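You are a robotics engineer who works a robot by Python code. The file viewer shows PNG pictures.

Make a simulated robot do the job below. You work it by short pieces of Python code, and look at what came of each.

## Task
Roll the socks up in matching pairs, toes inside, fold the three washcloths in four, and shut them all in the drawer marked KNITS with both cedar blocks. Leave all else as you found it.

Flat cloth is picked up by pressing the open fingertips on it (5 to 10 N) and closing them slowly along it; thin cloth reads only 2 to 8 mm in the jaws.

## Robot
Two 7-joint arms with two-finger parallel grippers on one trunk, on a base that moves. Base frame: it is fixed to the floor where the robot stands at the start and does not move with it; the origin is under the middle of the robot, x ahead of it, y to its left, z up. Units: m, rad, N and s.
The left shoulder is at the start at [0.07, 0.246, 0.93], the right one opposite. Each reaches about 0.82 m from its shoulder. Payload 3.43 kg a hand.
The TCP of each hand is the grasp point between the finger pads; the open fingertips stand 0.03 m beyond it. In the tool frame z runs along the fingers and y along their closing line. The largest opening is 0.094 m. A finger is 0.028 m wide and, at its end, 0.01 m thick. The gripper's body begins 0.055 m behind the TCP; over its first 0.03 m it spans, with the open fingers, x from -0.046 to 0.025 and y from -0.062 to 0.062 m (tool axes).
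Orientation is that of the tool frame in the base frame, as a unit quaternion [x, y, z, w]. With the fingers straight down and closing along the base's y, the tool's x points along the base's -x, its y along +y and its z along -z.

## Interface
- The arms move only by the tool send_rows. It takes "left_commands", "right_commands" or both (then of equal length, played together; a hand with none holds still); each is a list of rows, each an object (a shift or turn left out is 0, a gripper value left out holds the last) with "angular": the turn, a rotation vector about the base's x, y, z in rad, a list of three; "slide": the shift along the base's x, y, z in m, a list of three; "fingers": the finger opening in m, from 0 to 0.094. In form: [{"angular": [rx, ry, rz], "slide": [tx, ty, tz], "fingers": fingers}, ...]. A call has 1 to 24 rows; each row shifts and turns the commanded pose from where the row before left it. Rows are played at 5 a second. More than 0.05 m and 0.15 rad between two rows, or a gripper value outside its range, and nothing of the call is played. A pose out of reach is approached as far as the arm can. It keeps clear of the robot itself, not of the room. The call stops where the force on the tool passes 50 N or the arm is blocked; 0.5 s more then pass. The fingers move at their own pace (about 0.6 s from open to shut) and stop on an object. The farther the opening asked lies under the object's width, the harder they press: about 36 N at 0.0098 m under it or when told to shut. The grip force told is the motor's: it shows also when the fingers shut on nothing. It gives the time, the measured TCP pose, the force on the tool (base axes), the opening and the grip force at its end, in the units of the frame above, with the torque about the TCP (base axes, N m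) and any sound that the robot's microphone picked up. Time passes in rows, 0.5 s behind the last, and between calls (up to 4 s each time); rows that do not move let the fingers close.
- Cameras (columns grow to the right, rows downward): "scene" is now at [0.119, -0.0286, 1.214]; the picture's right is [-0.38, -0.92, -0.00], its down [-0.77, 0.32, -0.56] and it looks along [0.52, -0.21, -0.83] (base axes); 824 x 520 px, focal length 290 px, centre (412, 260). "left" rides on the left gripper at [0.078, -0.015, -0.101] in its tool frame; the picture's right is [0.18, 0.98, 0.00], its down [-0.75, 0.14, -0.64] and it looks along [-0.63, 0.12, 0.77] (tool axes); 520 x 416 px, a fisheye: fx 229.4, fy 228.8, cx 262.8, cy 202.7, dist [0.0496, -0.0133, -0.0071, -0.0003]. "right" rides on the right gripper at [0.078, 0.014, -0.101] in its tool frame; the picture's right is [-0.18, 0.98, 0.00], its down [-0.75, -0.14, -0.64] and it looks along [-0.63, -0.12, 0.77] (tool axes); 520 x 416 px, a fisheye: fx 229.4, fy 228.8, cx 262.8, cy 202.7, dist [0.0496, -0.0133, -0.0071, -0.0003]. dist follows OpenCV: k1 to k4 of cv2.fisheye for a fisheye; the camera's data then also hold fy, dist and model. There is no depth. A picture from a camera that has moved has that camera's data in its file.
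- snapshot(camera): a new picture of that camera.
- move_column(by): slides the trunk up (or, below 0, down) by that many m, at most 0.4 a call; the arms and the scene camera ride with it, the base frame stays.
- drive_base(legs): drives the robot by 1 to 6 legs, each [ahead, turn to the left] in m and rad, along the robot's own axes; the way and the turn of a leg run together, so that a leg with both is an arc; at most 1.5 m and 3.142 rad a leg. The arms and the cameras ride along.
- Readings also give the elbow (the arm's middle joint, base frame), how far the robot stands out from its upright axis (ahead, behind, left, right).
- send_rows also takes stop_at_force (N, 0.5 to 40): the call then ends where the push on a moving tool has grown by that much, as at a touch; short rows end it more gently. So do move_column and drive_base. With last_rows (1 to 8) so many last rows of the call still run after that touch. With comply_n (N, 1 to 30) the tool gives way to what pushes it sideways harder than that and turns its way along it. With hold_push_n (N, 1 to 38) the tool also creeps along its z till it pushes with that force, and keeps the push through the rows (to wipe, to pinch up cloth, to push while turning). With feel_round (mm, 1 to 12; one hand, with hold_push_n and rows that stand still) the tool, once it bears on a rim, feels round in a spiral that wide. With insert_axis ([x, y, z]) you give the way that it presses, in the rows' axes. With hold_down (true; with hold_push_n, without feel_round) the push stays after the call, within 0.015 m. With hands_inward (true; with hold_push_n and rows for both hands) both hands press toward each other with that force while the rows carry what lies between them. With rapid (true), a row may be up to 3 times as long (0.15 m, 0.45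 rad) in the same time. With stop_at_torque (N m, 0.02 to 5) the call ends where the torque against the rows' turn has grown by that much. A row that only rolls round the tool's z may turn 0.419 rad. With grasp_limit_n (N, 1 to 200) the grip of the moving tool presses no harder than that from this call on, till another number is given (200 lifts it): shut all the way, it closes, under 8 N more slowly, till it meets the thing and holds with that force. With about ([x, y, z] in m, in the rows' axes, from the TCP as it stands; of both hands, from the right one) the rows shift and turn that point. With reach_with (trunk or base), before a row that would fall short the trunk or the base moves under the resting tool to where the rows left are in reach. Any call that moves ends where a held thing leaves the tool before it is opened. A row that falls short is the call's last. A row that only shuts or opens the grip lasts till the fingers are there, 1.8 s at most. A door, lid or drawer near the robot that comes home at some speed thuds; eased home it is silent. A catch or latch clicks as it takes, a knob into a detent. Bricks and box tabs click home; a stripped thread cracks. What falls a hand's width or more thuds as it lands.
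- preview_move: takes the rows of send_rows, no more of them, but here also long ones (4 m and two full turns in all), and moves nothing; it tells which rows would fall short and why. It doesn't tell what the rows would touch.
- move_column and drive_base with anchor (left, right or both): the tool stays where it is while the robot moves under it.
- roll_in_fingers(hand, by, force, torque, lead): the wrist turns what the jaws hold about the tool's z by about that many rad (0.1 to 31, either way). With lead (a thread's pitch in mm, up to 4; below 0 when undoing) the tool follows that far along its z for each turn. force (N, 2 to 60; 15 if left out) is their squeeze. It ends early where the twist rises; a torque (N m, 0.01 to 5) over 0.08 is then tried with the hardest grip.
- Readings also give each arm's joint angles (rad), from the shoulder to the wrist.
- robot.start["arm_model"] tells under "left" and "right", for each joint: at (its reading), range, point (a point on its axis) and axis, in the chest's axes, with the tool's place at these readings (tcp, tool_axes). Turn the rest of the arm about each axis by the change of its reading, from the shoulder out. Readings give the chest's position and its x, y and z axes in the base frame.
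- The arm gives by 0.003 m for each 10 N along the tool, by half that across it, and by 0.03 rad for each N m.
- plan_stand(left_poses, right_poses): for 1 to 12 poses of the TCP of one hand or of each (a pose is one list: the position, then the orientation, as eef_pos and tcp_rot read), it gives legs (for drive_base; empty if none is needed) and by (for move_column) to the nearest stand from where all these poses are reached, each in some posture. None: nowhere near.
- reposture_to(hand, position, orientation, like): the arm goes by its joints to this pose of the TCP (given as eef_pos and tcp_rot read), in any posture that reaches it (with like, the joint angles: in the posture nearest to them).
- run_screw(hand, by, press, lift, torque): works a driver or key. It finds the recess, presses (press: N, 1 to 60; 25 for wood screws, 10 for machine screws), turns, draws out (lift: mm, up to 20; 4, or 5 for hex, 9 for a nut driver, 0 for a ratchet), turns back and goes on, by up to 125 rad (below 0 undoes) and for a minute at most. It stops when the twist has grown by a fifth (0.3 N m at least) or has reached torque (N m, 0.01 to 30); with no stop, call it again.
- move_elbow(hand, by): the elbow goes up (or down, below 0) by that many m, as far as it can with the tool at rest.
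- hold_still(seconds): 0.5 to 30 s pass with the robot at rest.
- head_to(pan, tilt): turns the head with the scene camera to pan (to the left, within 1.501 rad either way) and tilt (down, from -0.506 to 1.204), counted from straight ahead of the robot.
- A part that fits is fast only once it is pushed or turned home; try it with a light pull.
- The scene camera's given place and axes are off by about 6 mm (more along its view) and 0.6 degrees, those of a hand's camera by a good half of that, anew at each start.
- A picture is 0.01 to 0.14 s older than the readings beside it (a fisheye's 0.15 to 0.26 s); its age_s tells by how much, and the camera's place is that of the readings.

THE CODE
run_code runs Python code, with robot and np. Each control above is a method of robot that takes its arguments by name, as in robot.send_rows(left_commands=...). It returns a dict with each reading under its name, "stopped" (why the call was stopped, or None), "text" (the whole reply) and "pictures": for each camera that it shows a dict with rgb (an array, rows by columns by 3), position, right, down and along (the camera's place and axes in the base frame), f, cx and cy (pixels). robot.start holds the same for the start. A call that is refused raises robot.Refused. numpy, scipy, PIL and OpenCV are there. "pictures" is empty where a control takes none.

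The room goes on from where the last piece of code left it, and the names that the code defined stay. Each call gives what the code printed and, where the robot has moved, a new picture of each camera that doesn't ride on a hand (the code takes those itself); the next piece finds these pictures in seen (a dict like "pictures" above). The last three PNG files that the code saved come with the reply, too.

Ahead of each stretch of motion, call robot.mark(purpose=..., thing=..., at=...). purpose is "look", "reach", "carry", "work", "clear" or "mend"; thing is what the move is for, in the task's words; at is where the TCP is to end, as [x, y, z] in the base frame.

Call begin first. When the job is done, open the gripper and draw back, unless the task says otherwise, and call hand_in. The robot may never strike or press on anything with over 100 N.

Request:
begin()

```text
The code runs in /workdir/runs/start0.
clock: 0.0
left_eef_pos: [0.4238, 0.0128, 0.8265]
left_tcp_rot: [0.0, 1.0, 0.0, 0.0]
left_wrist_force: [0.0, 0.0, 0.0]
left_ft_torque: [0.0, 0.0, 0.0]
left_finger_gap: 0.094
left_gripper_force: 0.2
left_joint angles: [2.147, 0.367, 1.232, 1.813, 1.592, 1.618, -2.325]
left_elbow: [0.31, 0.324, 1.074]
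right_eef_pos: [0.3535, -0.3091, 0.8962]
right_tcp_rot: [0.0, 1.0, 0.0, 0.0]
right_wrist_force: [0.0, 0.0, 0.0]
right_ft_torque: [0.0, 0.0, 0.0]
right_finger_gap: 0.094
right_gripper_force: 0.0
right_joint angles: [2.615, 1.405, 1.009, 2.232, -0.286, -2.339, 1.705]
right_elbow: [0.12, -0.528, 0.984]
trunk travel left (down, up): [-0.51, 0.33]
robot x, y, heading: [-0.001, 0.0056, 0.002]
stands out: [0.48, 0.27, 0.39, 0.6]
chest position: [0.0001, -0.0001, 0.9297]
chest axes: [[1.0, 0.0, -0.0001], [0.0, 1.0, 0.0001], [0.0001, -0.0001, 1.0]]
head pan, tilt: [-0.391, 0.976]
at 0 s; pictures: scene
```

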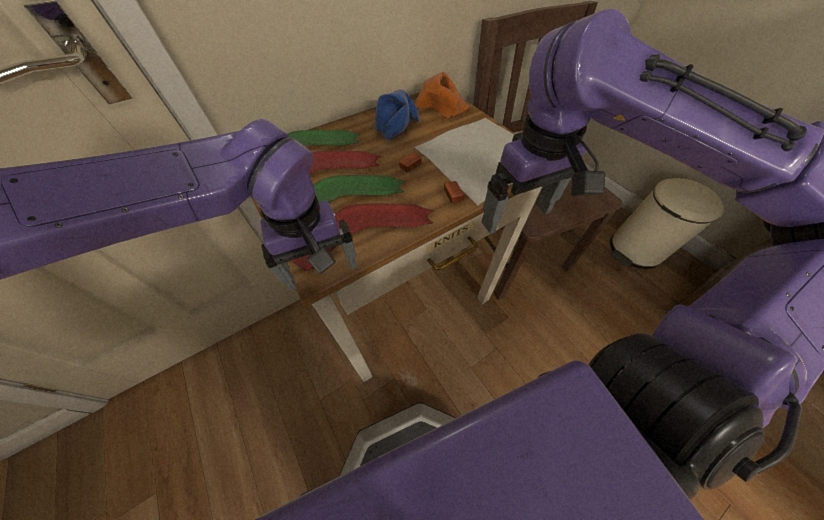

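```python
import numpy as np, cv2
from PIL import Image
print(robot.start.keys())
for k,v in robot.start.items():
    if k not in('pictures',): print(k, v)
def sv(p,name,scale=1,crop=None):
    im=p['rgb']
    if crop: im=im[crop[1]:crop[3],crop[0]:crop[2]]
    im=cv2.resize(np.asarray(im),None,fx=scale,fy=scale,interpolation=cv2.INTER_CUBIC)
    Image.fromarray(im).save(name)
s=robot.snapshot(camera='scene'); print(s.keys())
S0=s['pictures']['scene']
L0=robot.snapshot(camera='left')['pictures']['left']
R0=robot.snapshot(camera='right')['pictures']['right']
for p in (S0,L0,R0): print({k:v for k,v in p.items() if k!='rgb'})
sv(S0,'s.png',4,(250,50,570,330)); sv(L0,'l.png',2); sv(R0,'r.png',2)
```

```text
dict_keys(['stopped', 'text', 'clock', 'left_eef_pos', 'left_tcp_rot', 'left_wrist_force', 'left_ft_torque', 'left_finger_gap', 'left_gripper_force', 'left_joint angles', 'left_elbow', 'right_eef_pos', 'right_tcp_rot', 'right_wrist_force', 'right_ft_torque', 'right_finger_gap', 'right_gripper_force', 'right_joint angles', 'right_elbow', 'trunk travel left (down, up)', 'robot x, y, heading', 'stands out', 'chest position', 'chest axes', 'head pan, tilt', 'pictures', 'arm_model'])
stopped None
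text clock: 0.0
left_eef_pos: [0.4238, 0.0128, 0.8265]
left_tcp_rot: [0.0, 1.0, 0.0, 0.0]
left_wrist_force: [0.0, 0.0, 0.0]
left_ft_torque: [0.0, 0.0, 0.0]
left_finger_gap: 0.094
left_gripper_force: 0.2
left_joint angles: [2.147, 0.367, 1.232, 1.813, 1.592, 1.618, -2.325]
left_elbow: [0.31, 0.324, 1.074]
right_eef_pos: [0.3535, -0.3091, 0.8962]
right_tcp_rot: [0.0, 1.0, 0.0, 0.0]
right_wrist_force: [0.0, 0.0, 0.0]
right_ft_torque: [0.0, 0.0, 0.0]
right_finger_gap: 0.094
right_gripper_force: 0.0
right_joint angles: [2.615, 1.405, 1.009, 2.232, -0.286, -2.339, 1.705]
right_elbow: [0.12, -0.528, 0.984]
trunk travel left (down, up): [-0.51, 0.33]
robot x, y, heading: [-0.001, 0.0056, 0.002]
stands out: [0.48, 0.27, 0.39, 0.6]
chest position: [0.0001, -0.0001, 0.9297]
chest axes: [[1.0, 0.0, -0.0001], [0.0, 1.0, 0.0001], [0.0001, -0.0001, 1.0]]
head pan, tilt: [-0.391, 0.976]
clock 0.0
left_eef_pos [0.4238, 0.0128, 0.8265]
left_tcp_rot [0.0, 1.0, 0.0, 0.0]
left_wrist_force [0.0, 0.0, 0.0]
left_ft_torque [0.0, 0.0, 0.0]
left_finger_gap 0.094
left_gripper_force 0.2
left_joint angles [2.147, 0.367, 1.232, 1.813, 1.592, 1.618, -2.325]
left_elbow [0.31, 0.324, 1.074]
right_eef_pos [0.3535, -0.3091, 0.8962]
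right_tcp_rot [0.0, 1.0, 0.0, 0.0]
right_wrist_force [0.0, 0.0, 0.0]
right_ft_torque [0.0, 0.0, 0.0]
right_finger_gap 0.094
right_gripper_force 0.0
right_joint angles [2.615, 1.405, 1.009, 2.232, -0.286, -2.339, 1.705]
right_elbow [0.12, -0.528, 0.984]
trunk travel left (down, up) [-0.51, 0.33]
robot x, y, heading [-0.001, 0.0056, 0.002]
stands out [0.48, 0.27, 0.39, 0.6]
chest position [0.0001, -0.0001, 0.9297]
chest axes [[1.0, 0.0, -0.0001], [0.0, 1.0, 0.0001], [0.0001, -0.0001, 1.0]]
head pan, tilt [-0.391, 0.976]
arm_model {'left': {'at': [2.14693, 0.36582, 1.23255, 1.81427, 1.59087, 1.61879, -2.32425], 'range': [[-1.15192, 2.96706], [-0.40143, 2.56563], [-2.56563, 2.56563], [0.03491, 2.51327], [-2.86234, 2.86234], [-2.86234, 2.86234], [-3.00197, 3.00197]], 'point': [[0.0699, 0.1772, 0.0001], [0.0699, 0.2464, 0.0], [0.1379, 0.2775, 0.0442], [0.3104, 0.3239, 0.1446], [0.3642, 0.2271, 0.1356], [0.4236, 0.0131, 0.0869], [0.4236, 0.0131, 0.0319]], 'axis': [[0.0, -1.0, 0.0001], [-0.5449, 0.0001, 0.8385], [-0.783, -0.3578, -0.5088], [0.4145, 0.3098, -0.8557], [-0.2614, 0.9412, 0.2141], [0.6311, 0.593, 0.5001], [0.0, 0.0001, 1.0]], 'slides': [False, False, False, False, False, False, False], 'tcp': [0.4236, 0.013, -0.1031], 'tool_axes': [[-1.0, -0.0006, 0.0], [-0.0006, 1.0, -0.0001], [0.0, -0.0001, -1.0]]}, 'right': {'at': [2.61433, 1.40569, 1.00863, 2.23228, -0.28676, -2.33822, 1.70449], 'range': [[-1.15192, 2.96706], [-0.40143, 2.56563], [-2.56563, 2.56563], [0.03491, 2.51327], [-2.86234, 2.86234], [-2.86234, 2.86234], [-3.00197, 3.00197]], 'point': [[0.0699, -0.1769, 0.0001], [0.0699, -0.2462, 0.0001], [0.0771, -0.3318, 0.0125], [0.12, -0.5276, 0.0547], [0.2069, -0.4716, 0.0952], [0.3533, -0.3088, 0.1567], [0.3533, -0.3088, 0.1017]], 'axis': [[0.0, -1.0, 0.0001], [0.8643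, -0.0001, -0.503], [0.0827, -0.9864, 0.1422], [-0.4668, 0.0878, 0.88], [0.6439, 0.7158, 0.2702], [0.8582, 0.1155, -0.5002], [0.0001, -0.0004, -1.0]], 'slides': [False, False, False, False, False, False, False], 'tcp': [0.3533, -0.3088, -0.0333], 'tool_axes': [[-1.0, -0.0003, -0.0001], [-0.0003, 1.0, -0.0004], [0.0001, -0.0004, -1.0]]}}
dict_keys(['stopped', 'text', 'taken', 'pictures'])
{'position': array([ 0.119 , -0.0286,  1.214 ]), 'right': array([-3.818e-01, -9.242e-01, -1.000e-04]), 'down': array([-0.7653,  0.3162, -0.5607]), 'along': array([ 0.5182, -0.214 , -0.828 ]), 'f': 289.6, 'cx': 412.0, 'cy': 260.0, 'age_s': 0.044}
{'position': array([ 0.346 , -0.0016,  0.9275]), 'right': array([-1.858e-01,  9.826e-01,  7.000e-04]), 'down': array([0.754 , 0.1422, 0.6415]), 'along': array([ 0.6302,  0.1197, -0.7672]), 'f': 229.4, 'cx': 262.8, 'cy': 202.7, 'fy': 228.8, 'dist': array([ 0.0496, -0.0133, -0.0071, -0.0003]), 'model': 'fisheye', 'age_s': 0.169}
{'position': array([ 0.2763, -0.2938,  0.9975]), 'right': array([ 1.826e-01,  9.832e-01, -2.000e-04]), 'down': array([ 0.7543, -0.14  ,  0.6414]), 'along': array([ 0.6306, -0.1172, -0.7672]), 'f': 229.4, 'cx': 262.8, 'cy': 202.7, 'fy': 228.8, 'dist': array([ 0.0496, -0.0133, -0.0071, -0.0003]), 'model': 'fisheye', 'age_s': 0.169}
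at 0 s; pictures: s.png, l.png, r.png
```

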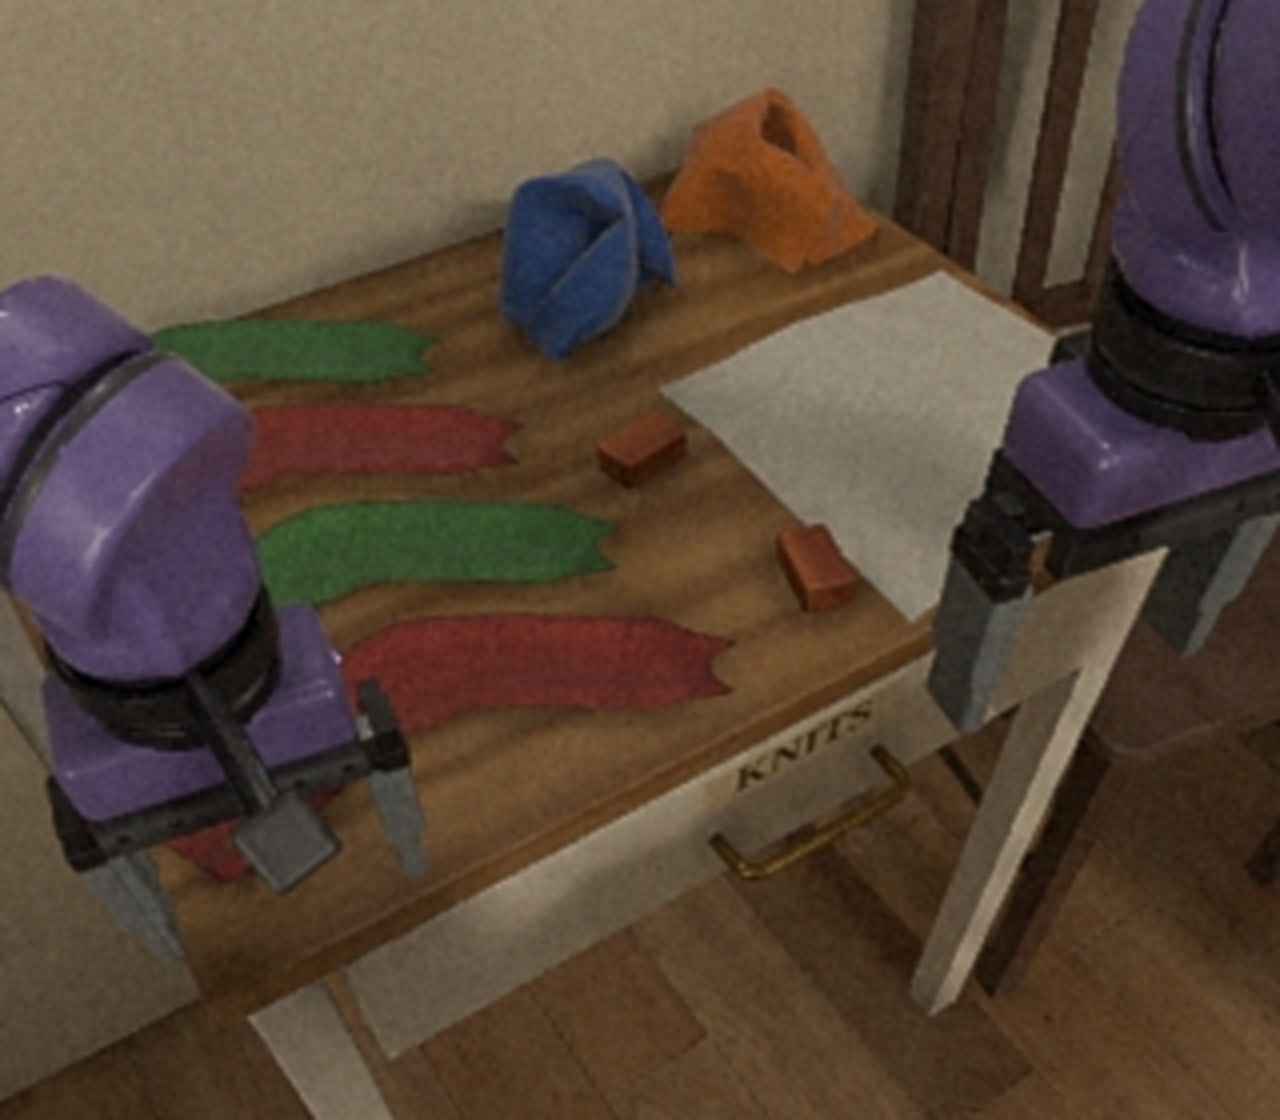

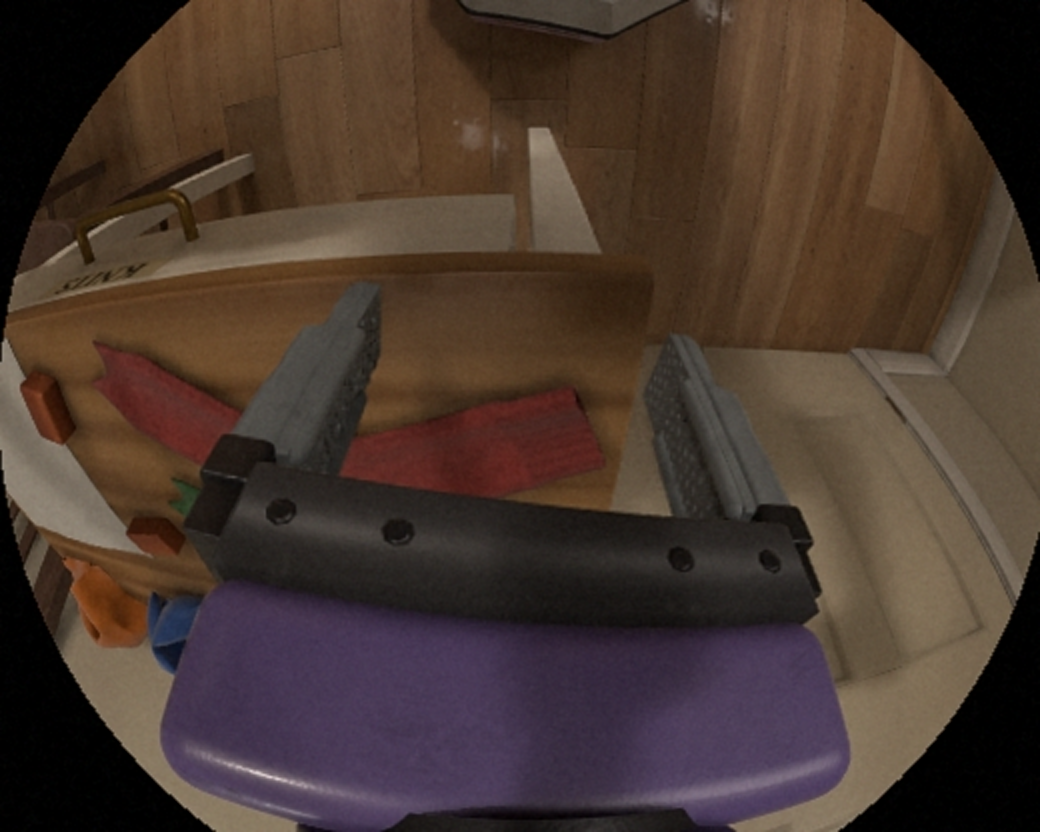

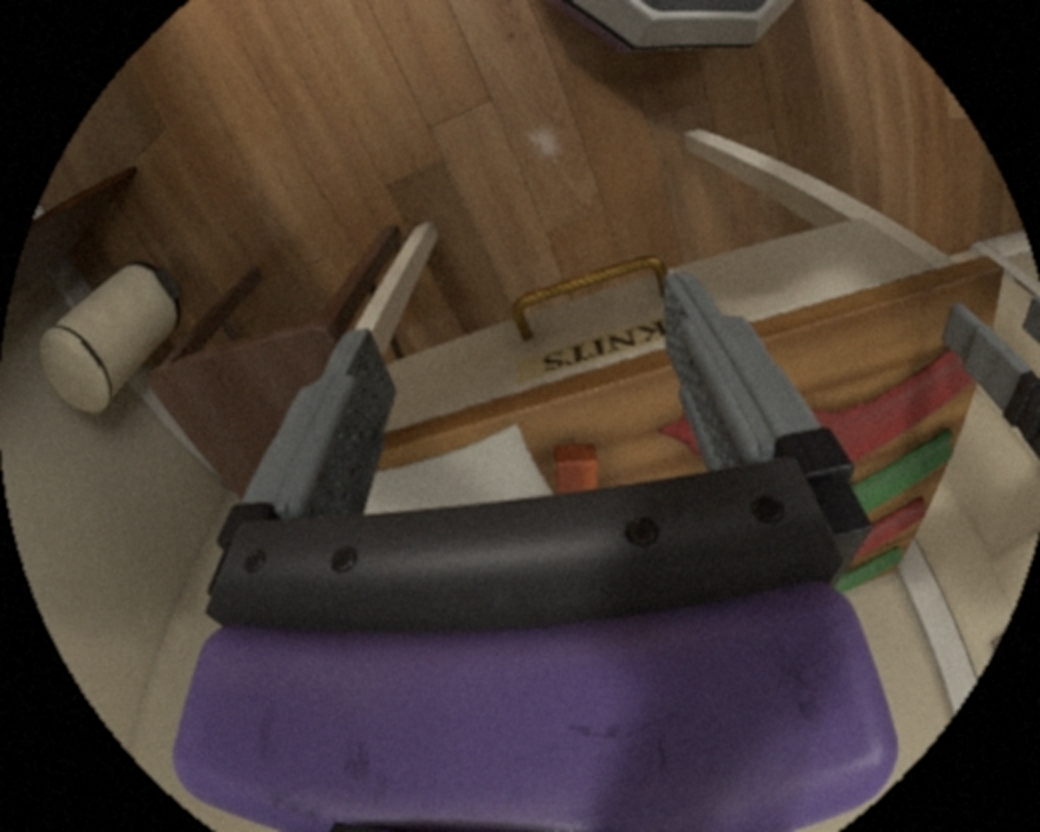

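```python
from scipy.spatial.transform import Rotation as Rot
def ray(p,u,v):
    if p.get('model')=='fisheye':
        K=np.array([[p['f'],0,p['cx']],[0,p['fy'],p['cy']],[0,0,1]])
        xd=(u-p['cx'])/p['f']; yd=(v-p['cy'])/p['fy']; rd=np.hypot(xd,yd); th=rd; k=p['dist']
        for _ in range(20):
            th=th-(th*(1+k[0]*th**2+k[1]*th**4+k[2]*th**6+k[3]*th**8)-rd)/(1+3*k[0]*th**2+5*k[1]*th**4+7*k[2]*th**6+9*k[3]*th**8)
        d=np.array([np.sin(th)*xd/max(rd,1e-9),np.sin(th)*yd/max(rd,1e-9),np.cos(th)])
    else:
        d=np.array([(u-p['cx'])/p['f'],(v-p['cy'])/p['f'],1.])
    w=d[0]*np.array(p['right'])+d[1]*np.array(p['down'])+d[2]*np.array(p['along'])
    return np.array(p['position']),w/np.linalg.norm(w)
def proj(p,X):
    X=np.asarray(X,float); d=X-np.array(p['position'])
    x=d@np.array(p['right']);y=d@np.array(p['down']);z=d@np.array(p['along'])
    if p.get('model')=='fisheye':
        r=np.hypot(x,y); th=np.arctan2(r,z); k=p['dist']
        td=th*(1+k[0]*th**2+k[1]*th**4+k[2]*th**6+k[3]*th**8)
        u=p['cx']+p['f']*td*x/np.maximum(r,1e-9); v=p['cy']+p['fy']*td*y/np.maximum(r,1e-9)
        bad=th>1.35
        return np.stack([np.where(bad,-1e3,u),np.where(bad,-1e3,v)],-1)
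    return np.stack([np.where(z>0,p['cx']+p['f']*x/z,-1e3),np.where(z>0,p['cy']+p['f']*y/z,-1e3)],-1)
def onz(p,u,v,z):
    o,d=ray(p,u,v); return o+d*(z-o[2])/d[2]
def tri(*obs):
    A=np.zeros((3,3));b=np.zeros(3);rs=[]
    for p,u,v in obs:
        o,d=ray(p,u,v);M=np.eye(3)-np.outer(d,d);A+=M;b+=M@o;rs.append((o,M))
    X=np.linalg.solve(A,b)
    return X.round(4),[round(float(np.linalg.norm(M@(X-o))),4) for o,M in rs]
def sc(x,y): return (S0,250+x/4,50+y/4)
print('white corner',tri(sc(912,620),(R0,517/2,425/2)))
print('red toe tip',tri(sc(732,692),(R0,661/2,431/2),(L0,94/2,342/2)))
print('red tip2',tri(sc(733,642),(L0,93/2,385/2)))
print('cuff',tri(sc(220,880),(L0,574/2,390/2),(R0,950/2,351/2)))
print('table corner',tri(sc(205,1000),(L0,654/2,272/2),(R0,1002/2,270/2)))
print('handle L base',tri(sc(715,840),(L0,192/2,238/2)))
print('handle R base',tri(sc(877,750),(L0,88/2,260/2),(R0,527/2,336/2)))
print('handle L corner',tri(sc(748,873),(L0,180/2,196/2),(R0,657/2,262/2)))
print('handle R corner',tri(sc(903,785),(L0,82/2,228/2),(R0,518/2,303/2)))
print('drawer low left',tri(sc(392,1056),(L0,514/2,195/2),(R0,856/2,221/2)))
print('leg L',tri((S0,366,380),(L0,540/2,128/2),(R0,690/2,135/2)))
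print('leg R',tri(sc(930,1012),(L0,250/2,160/2),(R0,428/2,226/2)))
```

```text
white corner (array([ 0.4908, -0.3399,  0.7529]), [0.0027, 0.0027])
red toe tip (array([ 0.4922, -0.234 ,  0.7558]), [0.0149, 0.0188, 0.0049])
red tip2 (array([ 0.5067, -0.2357,  0.764 ]), [0.0047, 0.0047])
cuff (array([0.4902, 0.0514, 0.7322]), [0.0091, 0.0013, 0.0085])
table corner (array([0.4054, 0.0642, 0.7554]), [0.0029, 0.0023, 0.0012])
handle L base (array([ 0.4556, -0.2094,  0.6606]), [0.0045, 0.0045])
handle R base (array([ 0.4769, -0.3289,  0.661 ]), [0.0039, 0.0034, 0.001])
handle L corner (array([ 0.4263, -0.2164,  0.6608]), [0.0031, 0.0032, 0.0003])
handle R corner (array([ 0.4485, -0.3314,  0.6577]), [0.003, 0.0047, 0.0021])
drawer low left (array([0.4215, 0.0049, 0.6094]), [0.0042, 0.0026, 0.0018])
leg L (array([ 0.4378,  0.0476, -0.0651]), [0.0031, 0.0017, 0.0033])
leg R (array([ 0.5585, -0.58  , -0.0562]), [0.0063, 0.0073, 0.0013])
at 0 s; pictures: none, as the robot has not moved
```

```python
def top(p,name=None,z=0.752,xr=(0.3,1.05),yr=(-0.8,0.2),res=0.001,grid=0.05,gain=1.5,fr=None):
    # image: up = +x, left = +y ; fr=(origin xy, yaw)
    xs=np.arange(xr[1],xr[0],-res); ys=np.arange(yr[1],yr[0],-res)
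    X,Y=np.meshgrid(xs,ys,indexing='ij')
    if fr is not None:
        c,s_=np.cos(fr[1]),np.sin(fr[1]); X,Y=fr[0][0]+c*X-s_*Y,fr[0][1]+s_*X+c*Y
    uv=proj(p,np.stack([X,Y,np.full_like(X,z)],-1)).astype(np.float32)
    im=cv2.remap(np.asarray(p['rgb']),uv[...,0],uv[...,1],cv2.INTER_CUBIC)
    im=np.clip(im.astype(float)*gain,0,255).astype(np.uint8)
    raw=im.copy()
    if grid:
        ov=im.copy()
        for x in np.arange(np.ceil(xr[0]/grid)*grid,xr[1],grid):
            r=int(round((xr[1]-x)/res)); cv2.line(ov,(0,r),(im.shape[1],r),(255,255,255),1)
        for y in np.arange(np.ceil(yr[0]/grid)*grid,yr[1],grid):
            c=int(round((yr[1]-y)/res)); cv2.line(ov,(c,0),(c,im.shape[0]),(255,255,255),1)
        im=cv2.addWeighted(im,0.75,ov,0.25,0)
        for x in np.arange(np.ceil(xr[0]/grid)*grid,xr[1],grid):
            r=int(round((xr[1]-x)/res)); cv2.putText(im,'%.2f'%x,(2,r-2),0,0.4,(255,255,0),1)
        for y in np.arange(np.ceil(yr[0]/grid)*grid,yr[1],grid):
            c=int(round((yr[1]-y)/res)); cv2.putText(im,'%.2f'%y,(c+2,12),0,0.4,(255,255,0),1)
    if name: Image.fromarray(im).save(name)
    return raw
def avg(cam,n=6):
    ps=[robot.snapshot(camera=cam)['pictures'][cam] for _ in range(n)]
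    p=dict(ps[-1]); p['rgb']=np.mean([q['rgb'].astype(float) for q in ps],0).round().astype(np.uint8); return p
S0=avg('scene');L0=avg('left');R0=avg('right')
top(S0,'s.png',res=0.0008);top(L0,'l.png',res=0.0008);top(R0,'r.png',res=0.0008);
```

```text
at 0 s; pictures: s.png, l.png, r.png
```

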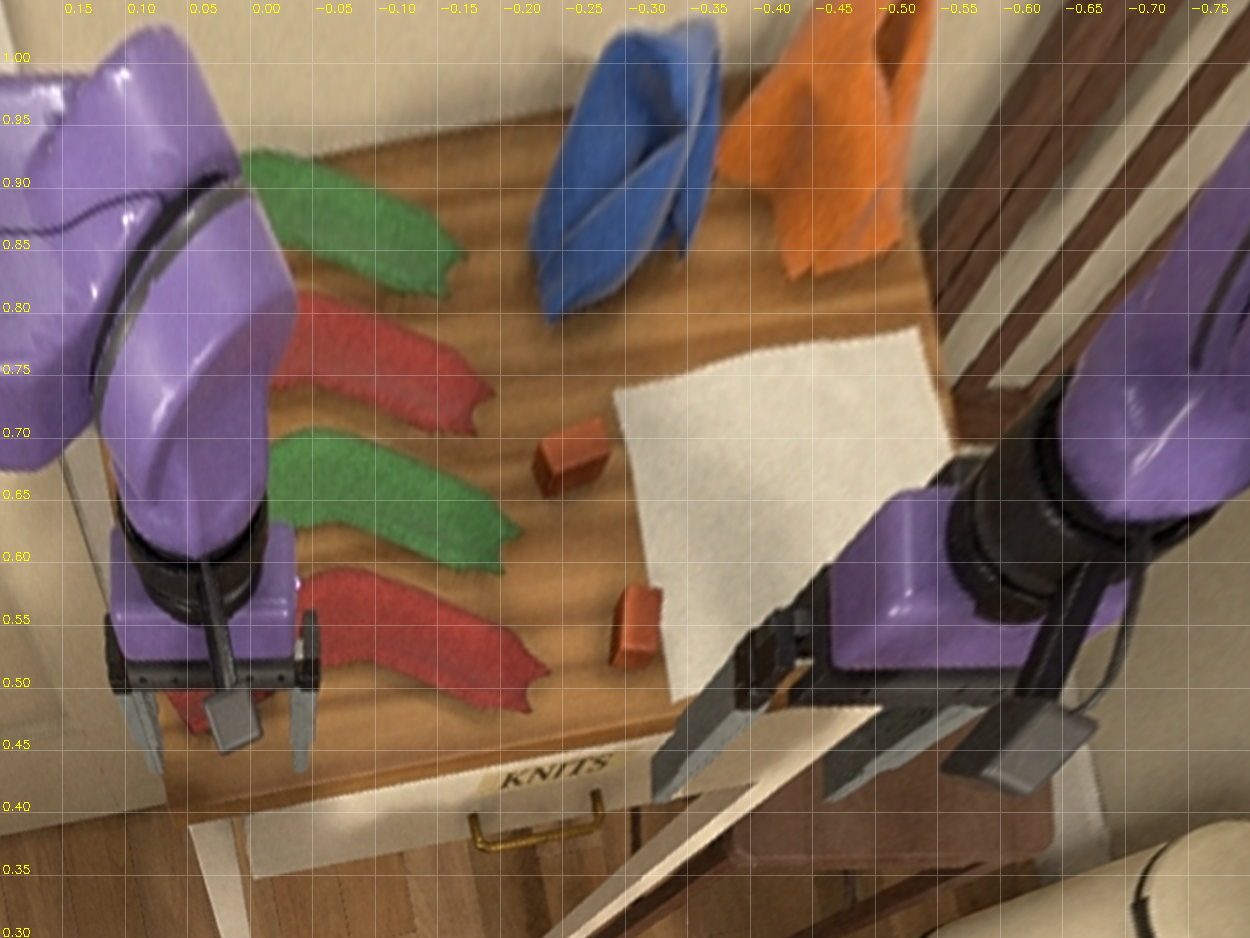

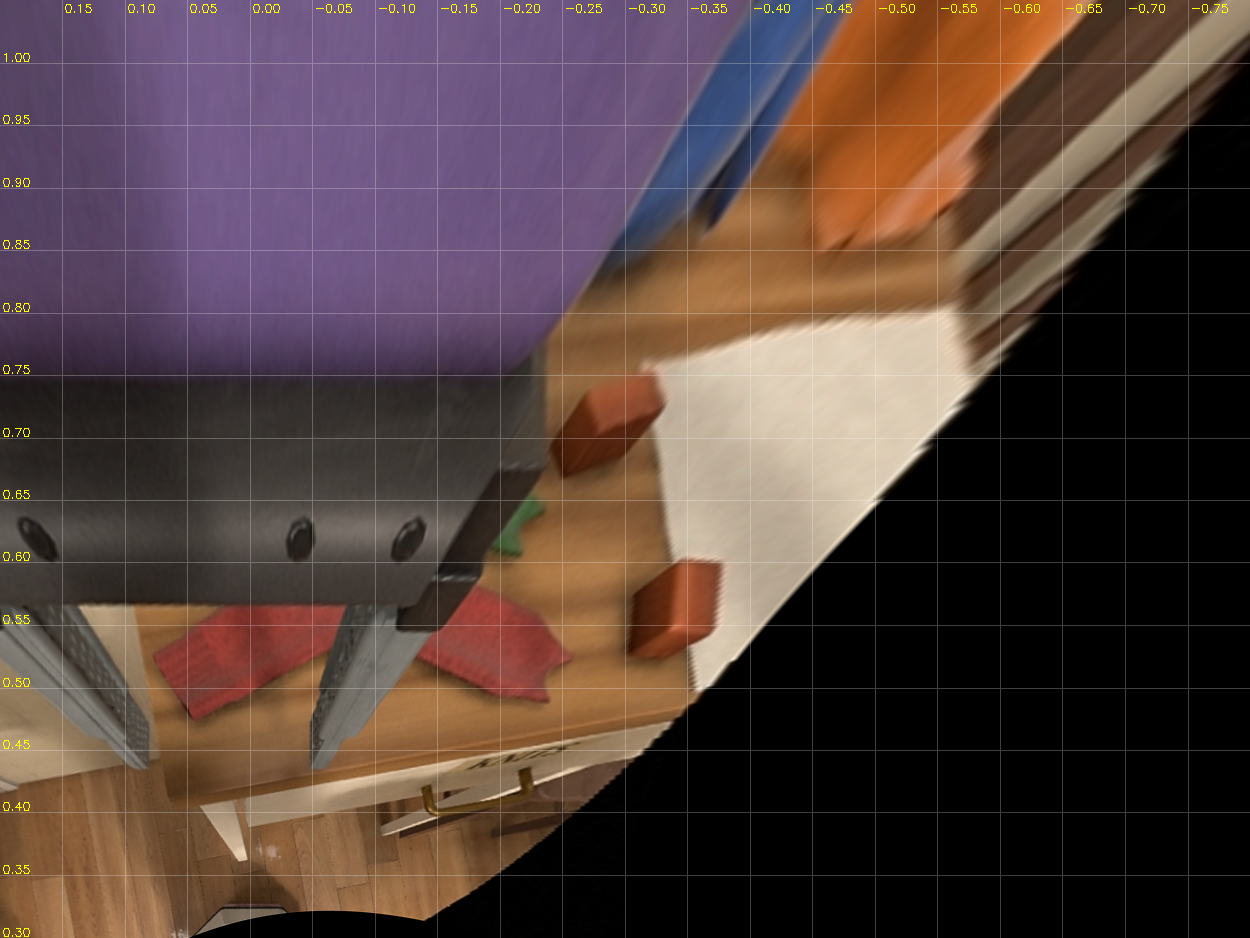

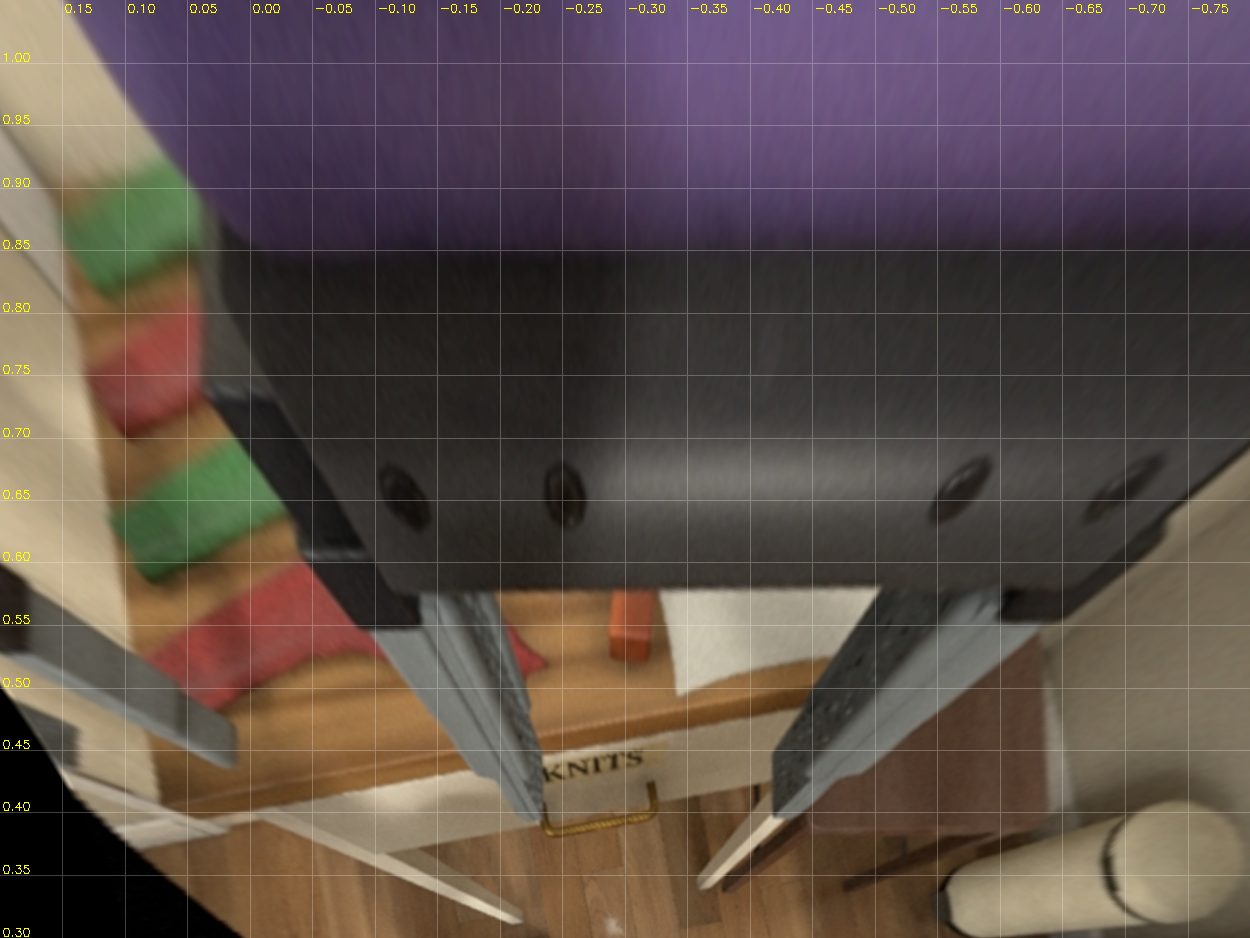

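```python
print('base corners',tri((S0,420,403),(L0,463/2,2/2),(R0,636/2,46/2)), tri((S0,360,432),(L0,604/2,37/2),(R0,757/2,40/2)))
for uv in [(420,403),(360,432),(345,470),(455,420)]:
    print(uv,[onz(S0,*uv,z).round(3) for z in (0.15,0.25)])
from scipy.optimize import least_squares
AM=robot.start['arm_model']
def fk(h,q,full=False):
    m=AM[h]; R=np.eye(3); t=np.zeros(3); pts=[]
    for i in range(7):
        a=np.array(m['axis'][i]); a=a/np.linalg.norm(a); p=np.array(m['point'][i])
        pts.append(R@p+t)
        Ri=Rot.from_rotvec(a*(q[i]-m['at'][i])).as_matrix()
        t=R@(p-Ri@p)+t; R=R@Ri
    P=R@np.array(m['tcp'])+t; O=R@np.array(m['tool_axes']).T
    return (P,O,np.array(pts)) if full else (P,O)
def ik(h,P,O,q0=None,w=0.002):
    m=AM[h]; lo,hi=np.array(m['range']).T; q0=np.array(m['at'] if q0 is None else q0); q0=np.clip(q0,lo+0.031,hi-0.031)
    def f(q):
        p,o=fk(h,q); return np.r_[p-P,0.2*Rot.from_matrix(o@O.T).as_rotvec(),w*(q-q0)]
    r=least_squares(f,q0,bounds=(lo+0.03,hi-0.03)); return r.x,np.linalg.norm(r.fun[:6])
for h in AM: print(h,[x.round(3) for x in fk(h,np.zeros(7),True)])
YAW=np.radians(10.5); T0=np.array([0.4665,-0.266])
top(S0,'s.png',z=0.757,xr=(-0.1,0.6),yr=(-0.45,0.45),res=0.0008,fr=(T0,YAW));
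top(R0,'r.png',z=0.757,xr=(-0.1,0.6),yr=(-0.45,0.45),res=0.0008,fr=(T0,YAW));
```

```text
base corners (array([ 0.2405, -0.1088,  0.1862]), [0.0027, 0.0024, 0.0014]) (array([0.2416, 0.0984, 0.1859]), [0.0063, 0.0132, 0.0094])
(420, 403) [array([ 0.244, -0.109,  0.15 ]), array([ 0.232, -0.101,  0.25 ])]
(360, 432) [array([0.24 , 0.099, 0.15 ]), array([0.229, 0.087, 0.25 ])]
(345, 470) [array([0.163, 0.169, 0.15 ]), array([0.159, 0.15 , 0.25 ])]
(455, 420) [array([ 0.155, -0.194,  0.15 ]), array([ 0.152, -0.178,  0.25 ])]
left [array([ 0.07 ,  0.246, -0.814]), array([[-1.,  0.,  0.],
       [ 0.,  1., -0.],
       [-0., -0., -1.]]), array([[ 0.07 ,  0.177,  0.   ],
       [ 0.07 ,  0.246,  0.   ],
       [ 0.07 ,  0.246, -0.087],
       [ 0.04 ,  0.246, -0.289],
       [ 0.07 ,  0.246, -0.397],
       [ 0.07 ,  0.246, -0.624],
       [ 0.07 ,  0.246, -0.679]])]
right [array([ 0.07 , -0.246, -0.814]), array([[-1.,  0.,  0.],
       [ 0.,  1., -0.],
       [-0., -0., -1.]]), array([[ 0.07 , -0.177,  0.   ],
       [ 0.07 , -0.246,  0.   ],
       [ 0.07 , -0.246, -0.087],
       [ 0.04 , -0.246, -0.289],
       [ 0.07 , -0.246, -0.396],
       [ 0.07 , -0.246, -0.624],
       [ 0.07 , -0.246, -0.679]])]
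at 0 s; pictures: s.png, r.png
```

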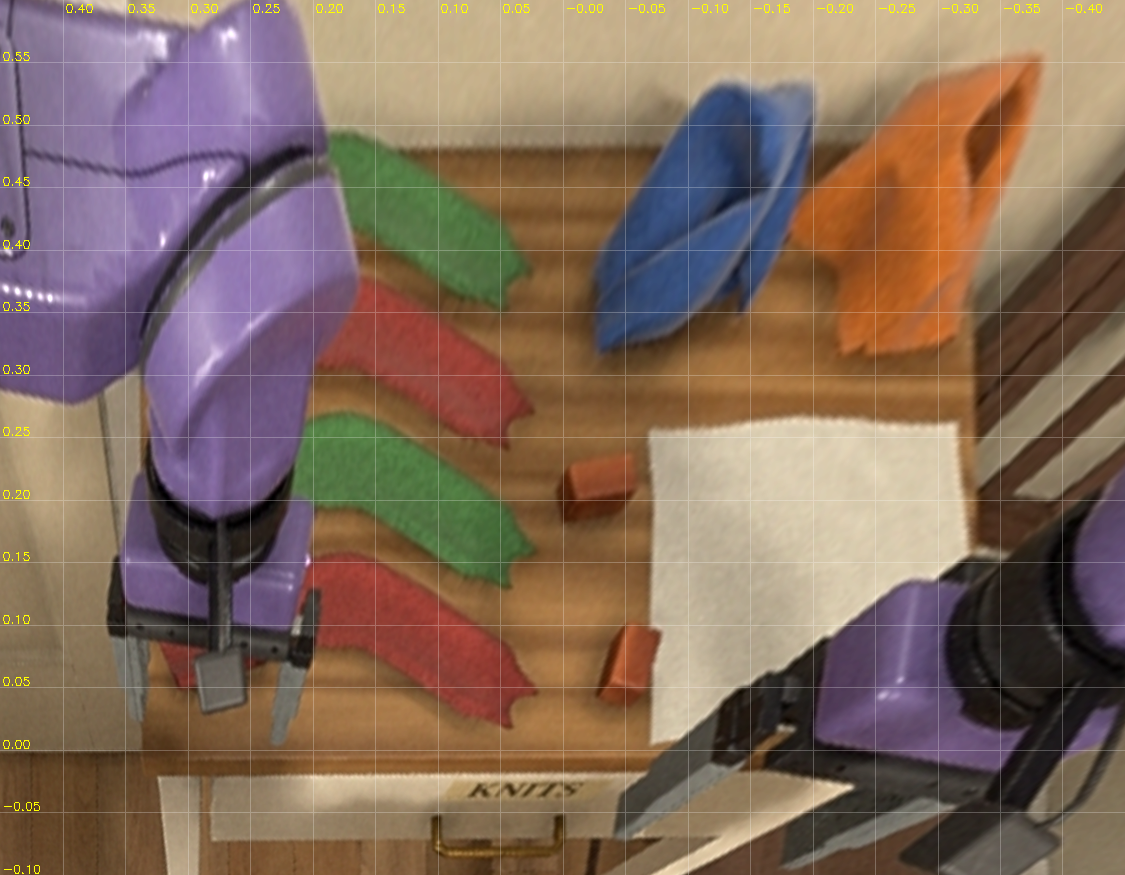

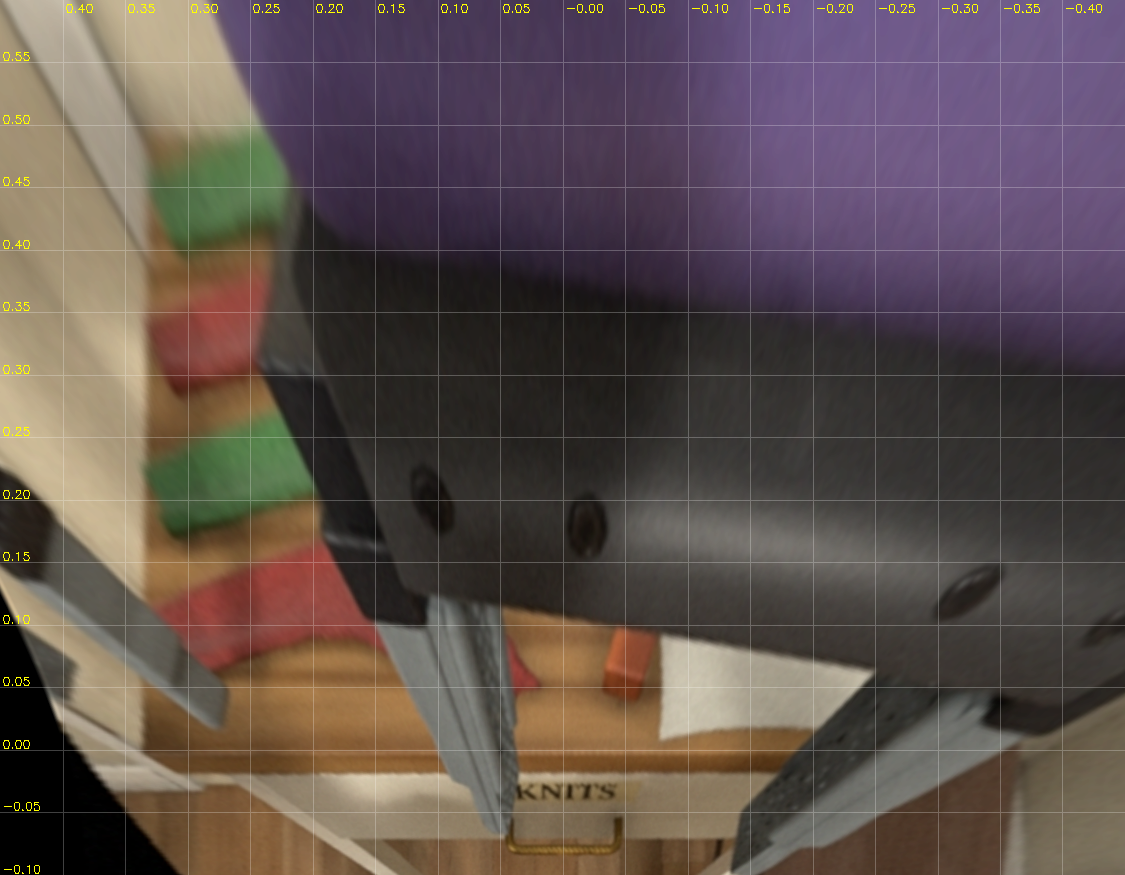

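```python
RT=Rot.from_euler('z',YAW).as_matrix(); PT=np.r_[T0,0]
def W(p): return RT@np.asarray(p,float)+PT
def Tt(p): return RT.T@(np.asarray(p,float)-PT)
O0=np.diag([-1.,1,-1])
def Rx(a): return Rot.from_euler('x',a,degrees=True).as_matrix()
def Ry(a): return Rot.from_euler('y',a,degrees=True).as_matrix()
def Rz(a): return Rot.from_euler('z',a,degrees=True).as_matrix()
def ori(yaw=0,fwd=0,side=0):
    # table frame; fwd>0: fingers point away from camera side; side>0: fingers point to the left
    return Rz(yaw)@Rx(side)@Ry(-fwd)@O0
ST=dict(robot.start)
def upd(r,show=True):
    ST.update({k:v for k,v in r.items() if k!='pictures'})
    if show: st(r)
    return r
def pose(h): return Tt(ST[h+'_eef_pos']), RT.T@Rot.from_quat(ST[h+'_tcp_rot']).as_matrix()
def st(r=None):
    if r is not None:
        if r.get('stopped'): print('STOPPED:',r['stopped'])
        ex=[l for l in r['text'].split('\n') if not any(l.startswith(k) for k in('left_','right_','clock','trunk travel','robot x','stands out','chest','head pan'))]
        if ex: print(ex)
    for h in('left','right'):
        p,O=pose(h); print(' ',h[0].upper(),p.round(4),'z',O[:,2].round(2),'y',O[:,1].round(2),'gap',ST[h+'_finger_gap'],'gF',ST[h+'_gripper_force'],'F',ST[h+'_wrist_force'],'q',np.round(ST[h+'_joint angles'],2))
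def mark(purpose,thing,p): robot.mark(purpose=purpose,thing=thing,at=[float(x) for x in W(p).round(3)])
def rows_from(seq,start):
    out=[];p0,Oa=start
    for p,O,g in seq:
        r={'slide':[float(x) for x in RT@(np.asarray(p)-p0)],'angular':[float(x) for x in RT@Rot.from_matrix(O@Oa.T).as_rotvec()]}
        if g is not None: r['fingers']=float(np.clip(g,0,0.094))
        out.append(r);p0,Oa=np.asarray(p),O
    return out
def slerp(A,B,t): return Rot.from_rotvec(t*Rot.from_matrix(B@A.T).as_rotvec()).as_matrix()@A
def path(h,wps,n=None,v=0.04,w=0.12,start=None,g0=None,smooth=True):
    # wps: list of (p,O,gap); returns dense sequence, corners rounded, eased
    p,O=pose(h) if start is None else start; g=ST[h+'_finger_gap'] if g0 is None else g0
    P=[p];Os=[O];G=[g];c=[0];useg=any(x[2] is not None for x in wps)
    for a,b,gg in wps:
        a=P[-1] if a is None else np.asarray(a,float); b=Os[-1] if b is None else b
        c.append(c[-1]+max(np.linalg.norm(a-P[-1])/v,Rot.from_matrix(b@Os[-1].T).magnitude()/w,1e-3)); P.append(a);Os.append(b);G.append(G[-1] if gg is None else gg)
    c=np.array(c); need=int(np.ceil(c[-1]*1.0+1.0)); n=max(n or 0,need)
    wt=np.ones(n)
    if n>=3 and smooth: wt[0]=wt[-1]=0.5
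    s=np.cumsum(wt)/wt.sum()*c[-1]; seq=[]
    for x in s:
        i=min(np.searchsorted(c,x-1e-9)-1,len(c)-2); i=max(i,0); t=(x-c[i])/(c[i+1]-c[i])
        seq.append((P[i]+(P[i+1]-P[i])*t,slerp(Os[i],Os[i+1],t),(G[i]+(G[i+1]-G[i])*t) if useg else None))
    return seq
def play(L=None,R=None,show=True,preview=False,**kw):
    d={}
    if L is not None: d['left_commands']=rows_from(L,pose('left'))
    if R is not None: d['right_commands']=rows_from(R,pose('right'))
    n=max(len(x) for x in d.values())
    for k in d: d[k]+= [{'slide':[0,0,0]}]*(n-len(d[k]))
    if preview:
        r=robot.preview_move(**{k:x[:24] for k,x in d.items()}); print(r['text']); return r
    nch=int(np.ceil(n/24)); sz=int(np.ceil(n/nch))
    for i in range(0,n,sz):
        r=upd(robot.send_rows(**{k:x[i:i+sz] for k,x in d.items()},**kw),False)
        if r.get('stopped'): break
    if show or r.get('stopped'): st(r)
    return r
def go(L=None,R=None,v=0.04,w=0.12,n=None,**kw):
    a=path('left',L,n,v,w) if L else None; b=path('right',R,n,v,w) if R else None
    if a and b and len(a)!=len(b):
        n=max(len(a),len(b)); a=path('left',L,n,v,w); b=path('right',R,n,v,w)
    return play(a,b,**kw)
ZT=0.757
def ttop(p,name='s.png',z=None,xr=(-0.08,0.56),yr=(-0.42,0.42),res=0.0007,**k): return top(p,name,z=ZT if z is None else z,xr=xr,yr=yr,res=res,fr=(T0,YAW),**k)
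# legs
def sim(legs,s):
    x,y,t=s
    for a,b in legs:
        if abs(b)<1e-6: x+=a*np.cos(t);y+=a*np.sin(t)
        else: x+=a/b*(np.sin(t+b)-np.sin(t));y+=-a/b*(np.cos(t+b)-np.cos(t))
        t+=b
    return np.array([x,y,t])
tg=W([-0.255,0.03,0])
sol=least_squares(lambda z: sim([[0.03,z[0]],[z[1],0],[0.03,YAW-z[0]]],(0,0,0))[:2]-tg[:2],[-1,0.3]).x
legs=[[0.03,float(sol[0])],[float(sol[1]),0],[0.03,float(YAW-sol[0])]]; print(legs,tg)
mark('reach','socks',Tt([0.42,0.31,0.87]))
go(L=[(Tt([0.42,0.31,0.87]),None,0.06)])
robot.mark(purpose='reach',thing='socks',at=[0.571,0.10,0.97])
upd(robot.move_column(by=0.10))
upd(robot.drive_base(legs=legs))
print(ST['robot x, y, heading'],Tt(ST['chest position']),ST['chest axes'])
upd(robot.head_to(pan=0.0,tilt=1.0),False)
S=avg('scene'); ttop(S);
```

```text
[[0.03, -1.016634241798137], [0.3028962209431297, 0], [0.03, 1.1998938132575416]] [ 0.21030293 -0.28297241  0.        ]
['left hand out of reach, approached as far as the arm can: row 9 (row 9: joint 7 at its end (1 is at the shoulder); short by 0.013 m and 0.0 rad)', "left joints allow a turn about the tool's z of: [0.0, -5.934]"]
  L [0.0569 0.5628 0.868 ] z [ 0. -0. -1.] y [ 0.17  0.98 -0.  ] gap 0.0589 gF 0.0 F [-1.4, 0.5, 0.8] q [ 2.84  1.03  0.52  2.05  1.55  1.77 -3.01]
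  R [-0.119  -0.022   0.8961] z [ 0.  0. -1.] y [0.18 0.98 0.  ] gap 0.094 gF 0.1 F [0.5, -0.2, 0.3] q [ 2.62  1.41  1.01  2.23 -0.29 -2.34  1.7 ]
  L [0.0575 0.5624 0.9667] z [-0. -0. -1.] y [ 0.17  0.98 -0.  ] gap 0.0589 gF 0.1 F [-1.4, 0.0, 0.9] q [ 2.83  1.03  0.52  2.05  1.55  1.77 -3.  ]
  R [-0.1186 -0.0216  0.9952] z [-0.  0. -1.] y [0.18 0.98 0.  ] gap 0.094 gF 0.0 F [-0.1, 0.2, 0.0] q [ 2.6   1.41  1.02  2.23 -0.29 -2.34  1.7 ]
  L [0.1645 0.3309 0.9674] z [-0. -0. -1.] y [-0.  1. -0.] gap 0.0589 gF 0.1 F [-0.4, 0.7, 0.3] q [ 2.83  1.03  0.52  2.05  1.55  1.77 -3.01]
  R [ 0.0968 -0.2758  0.9961] z [ 0.  0. -1.] y [0. 1. 0.] gap 0.094 gF 0.1 F [-0.2, -0.3, 0.2] q [ 2.61  1.41  1.02  2.23 -0.29 -2.34  1.71]
[0.2109, -0.279, 0.182] [-0.25596873  0.0341179   1.03      ] [[0.9835, 0.1807, -0.0002], [-0.1807, 0.9835, 0.0004], [0.0003, -0.0004, 1.0]]
at 13 s; pictures: scene, s.png
```

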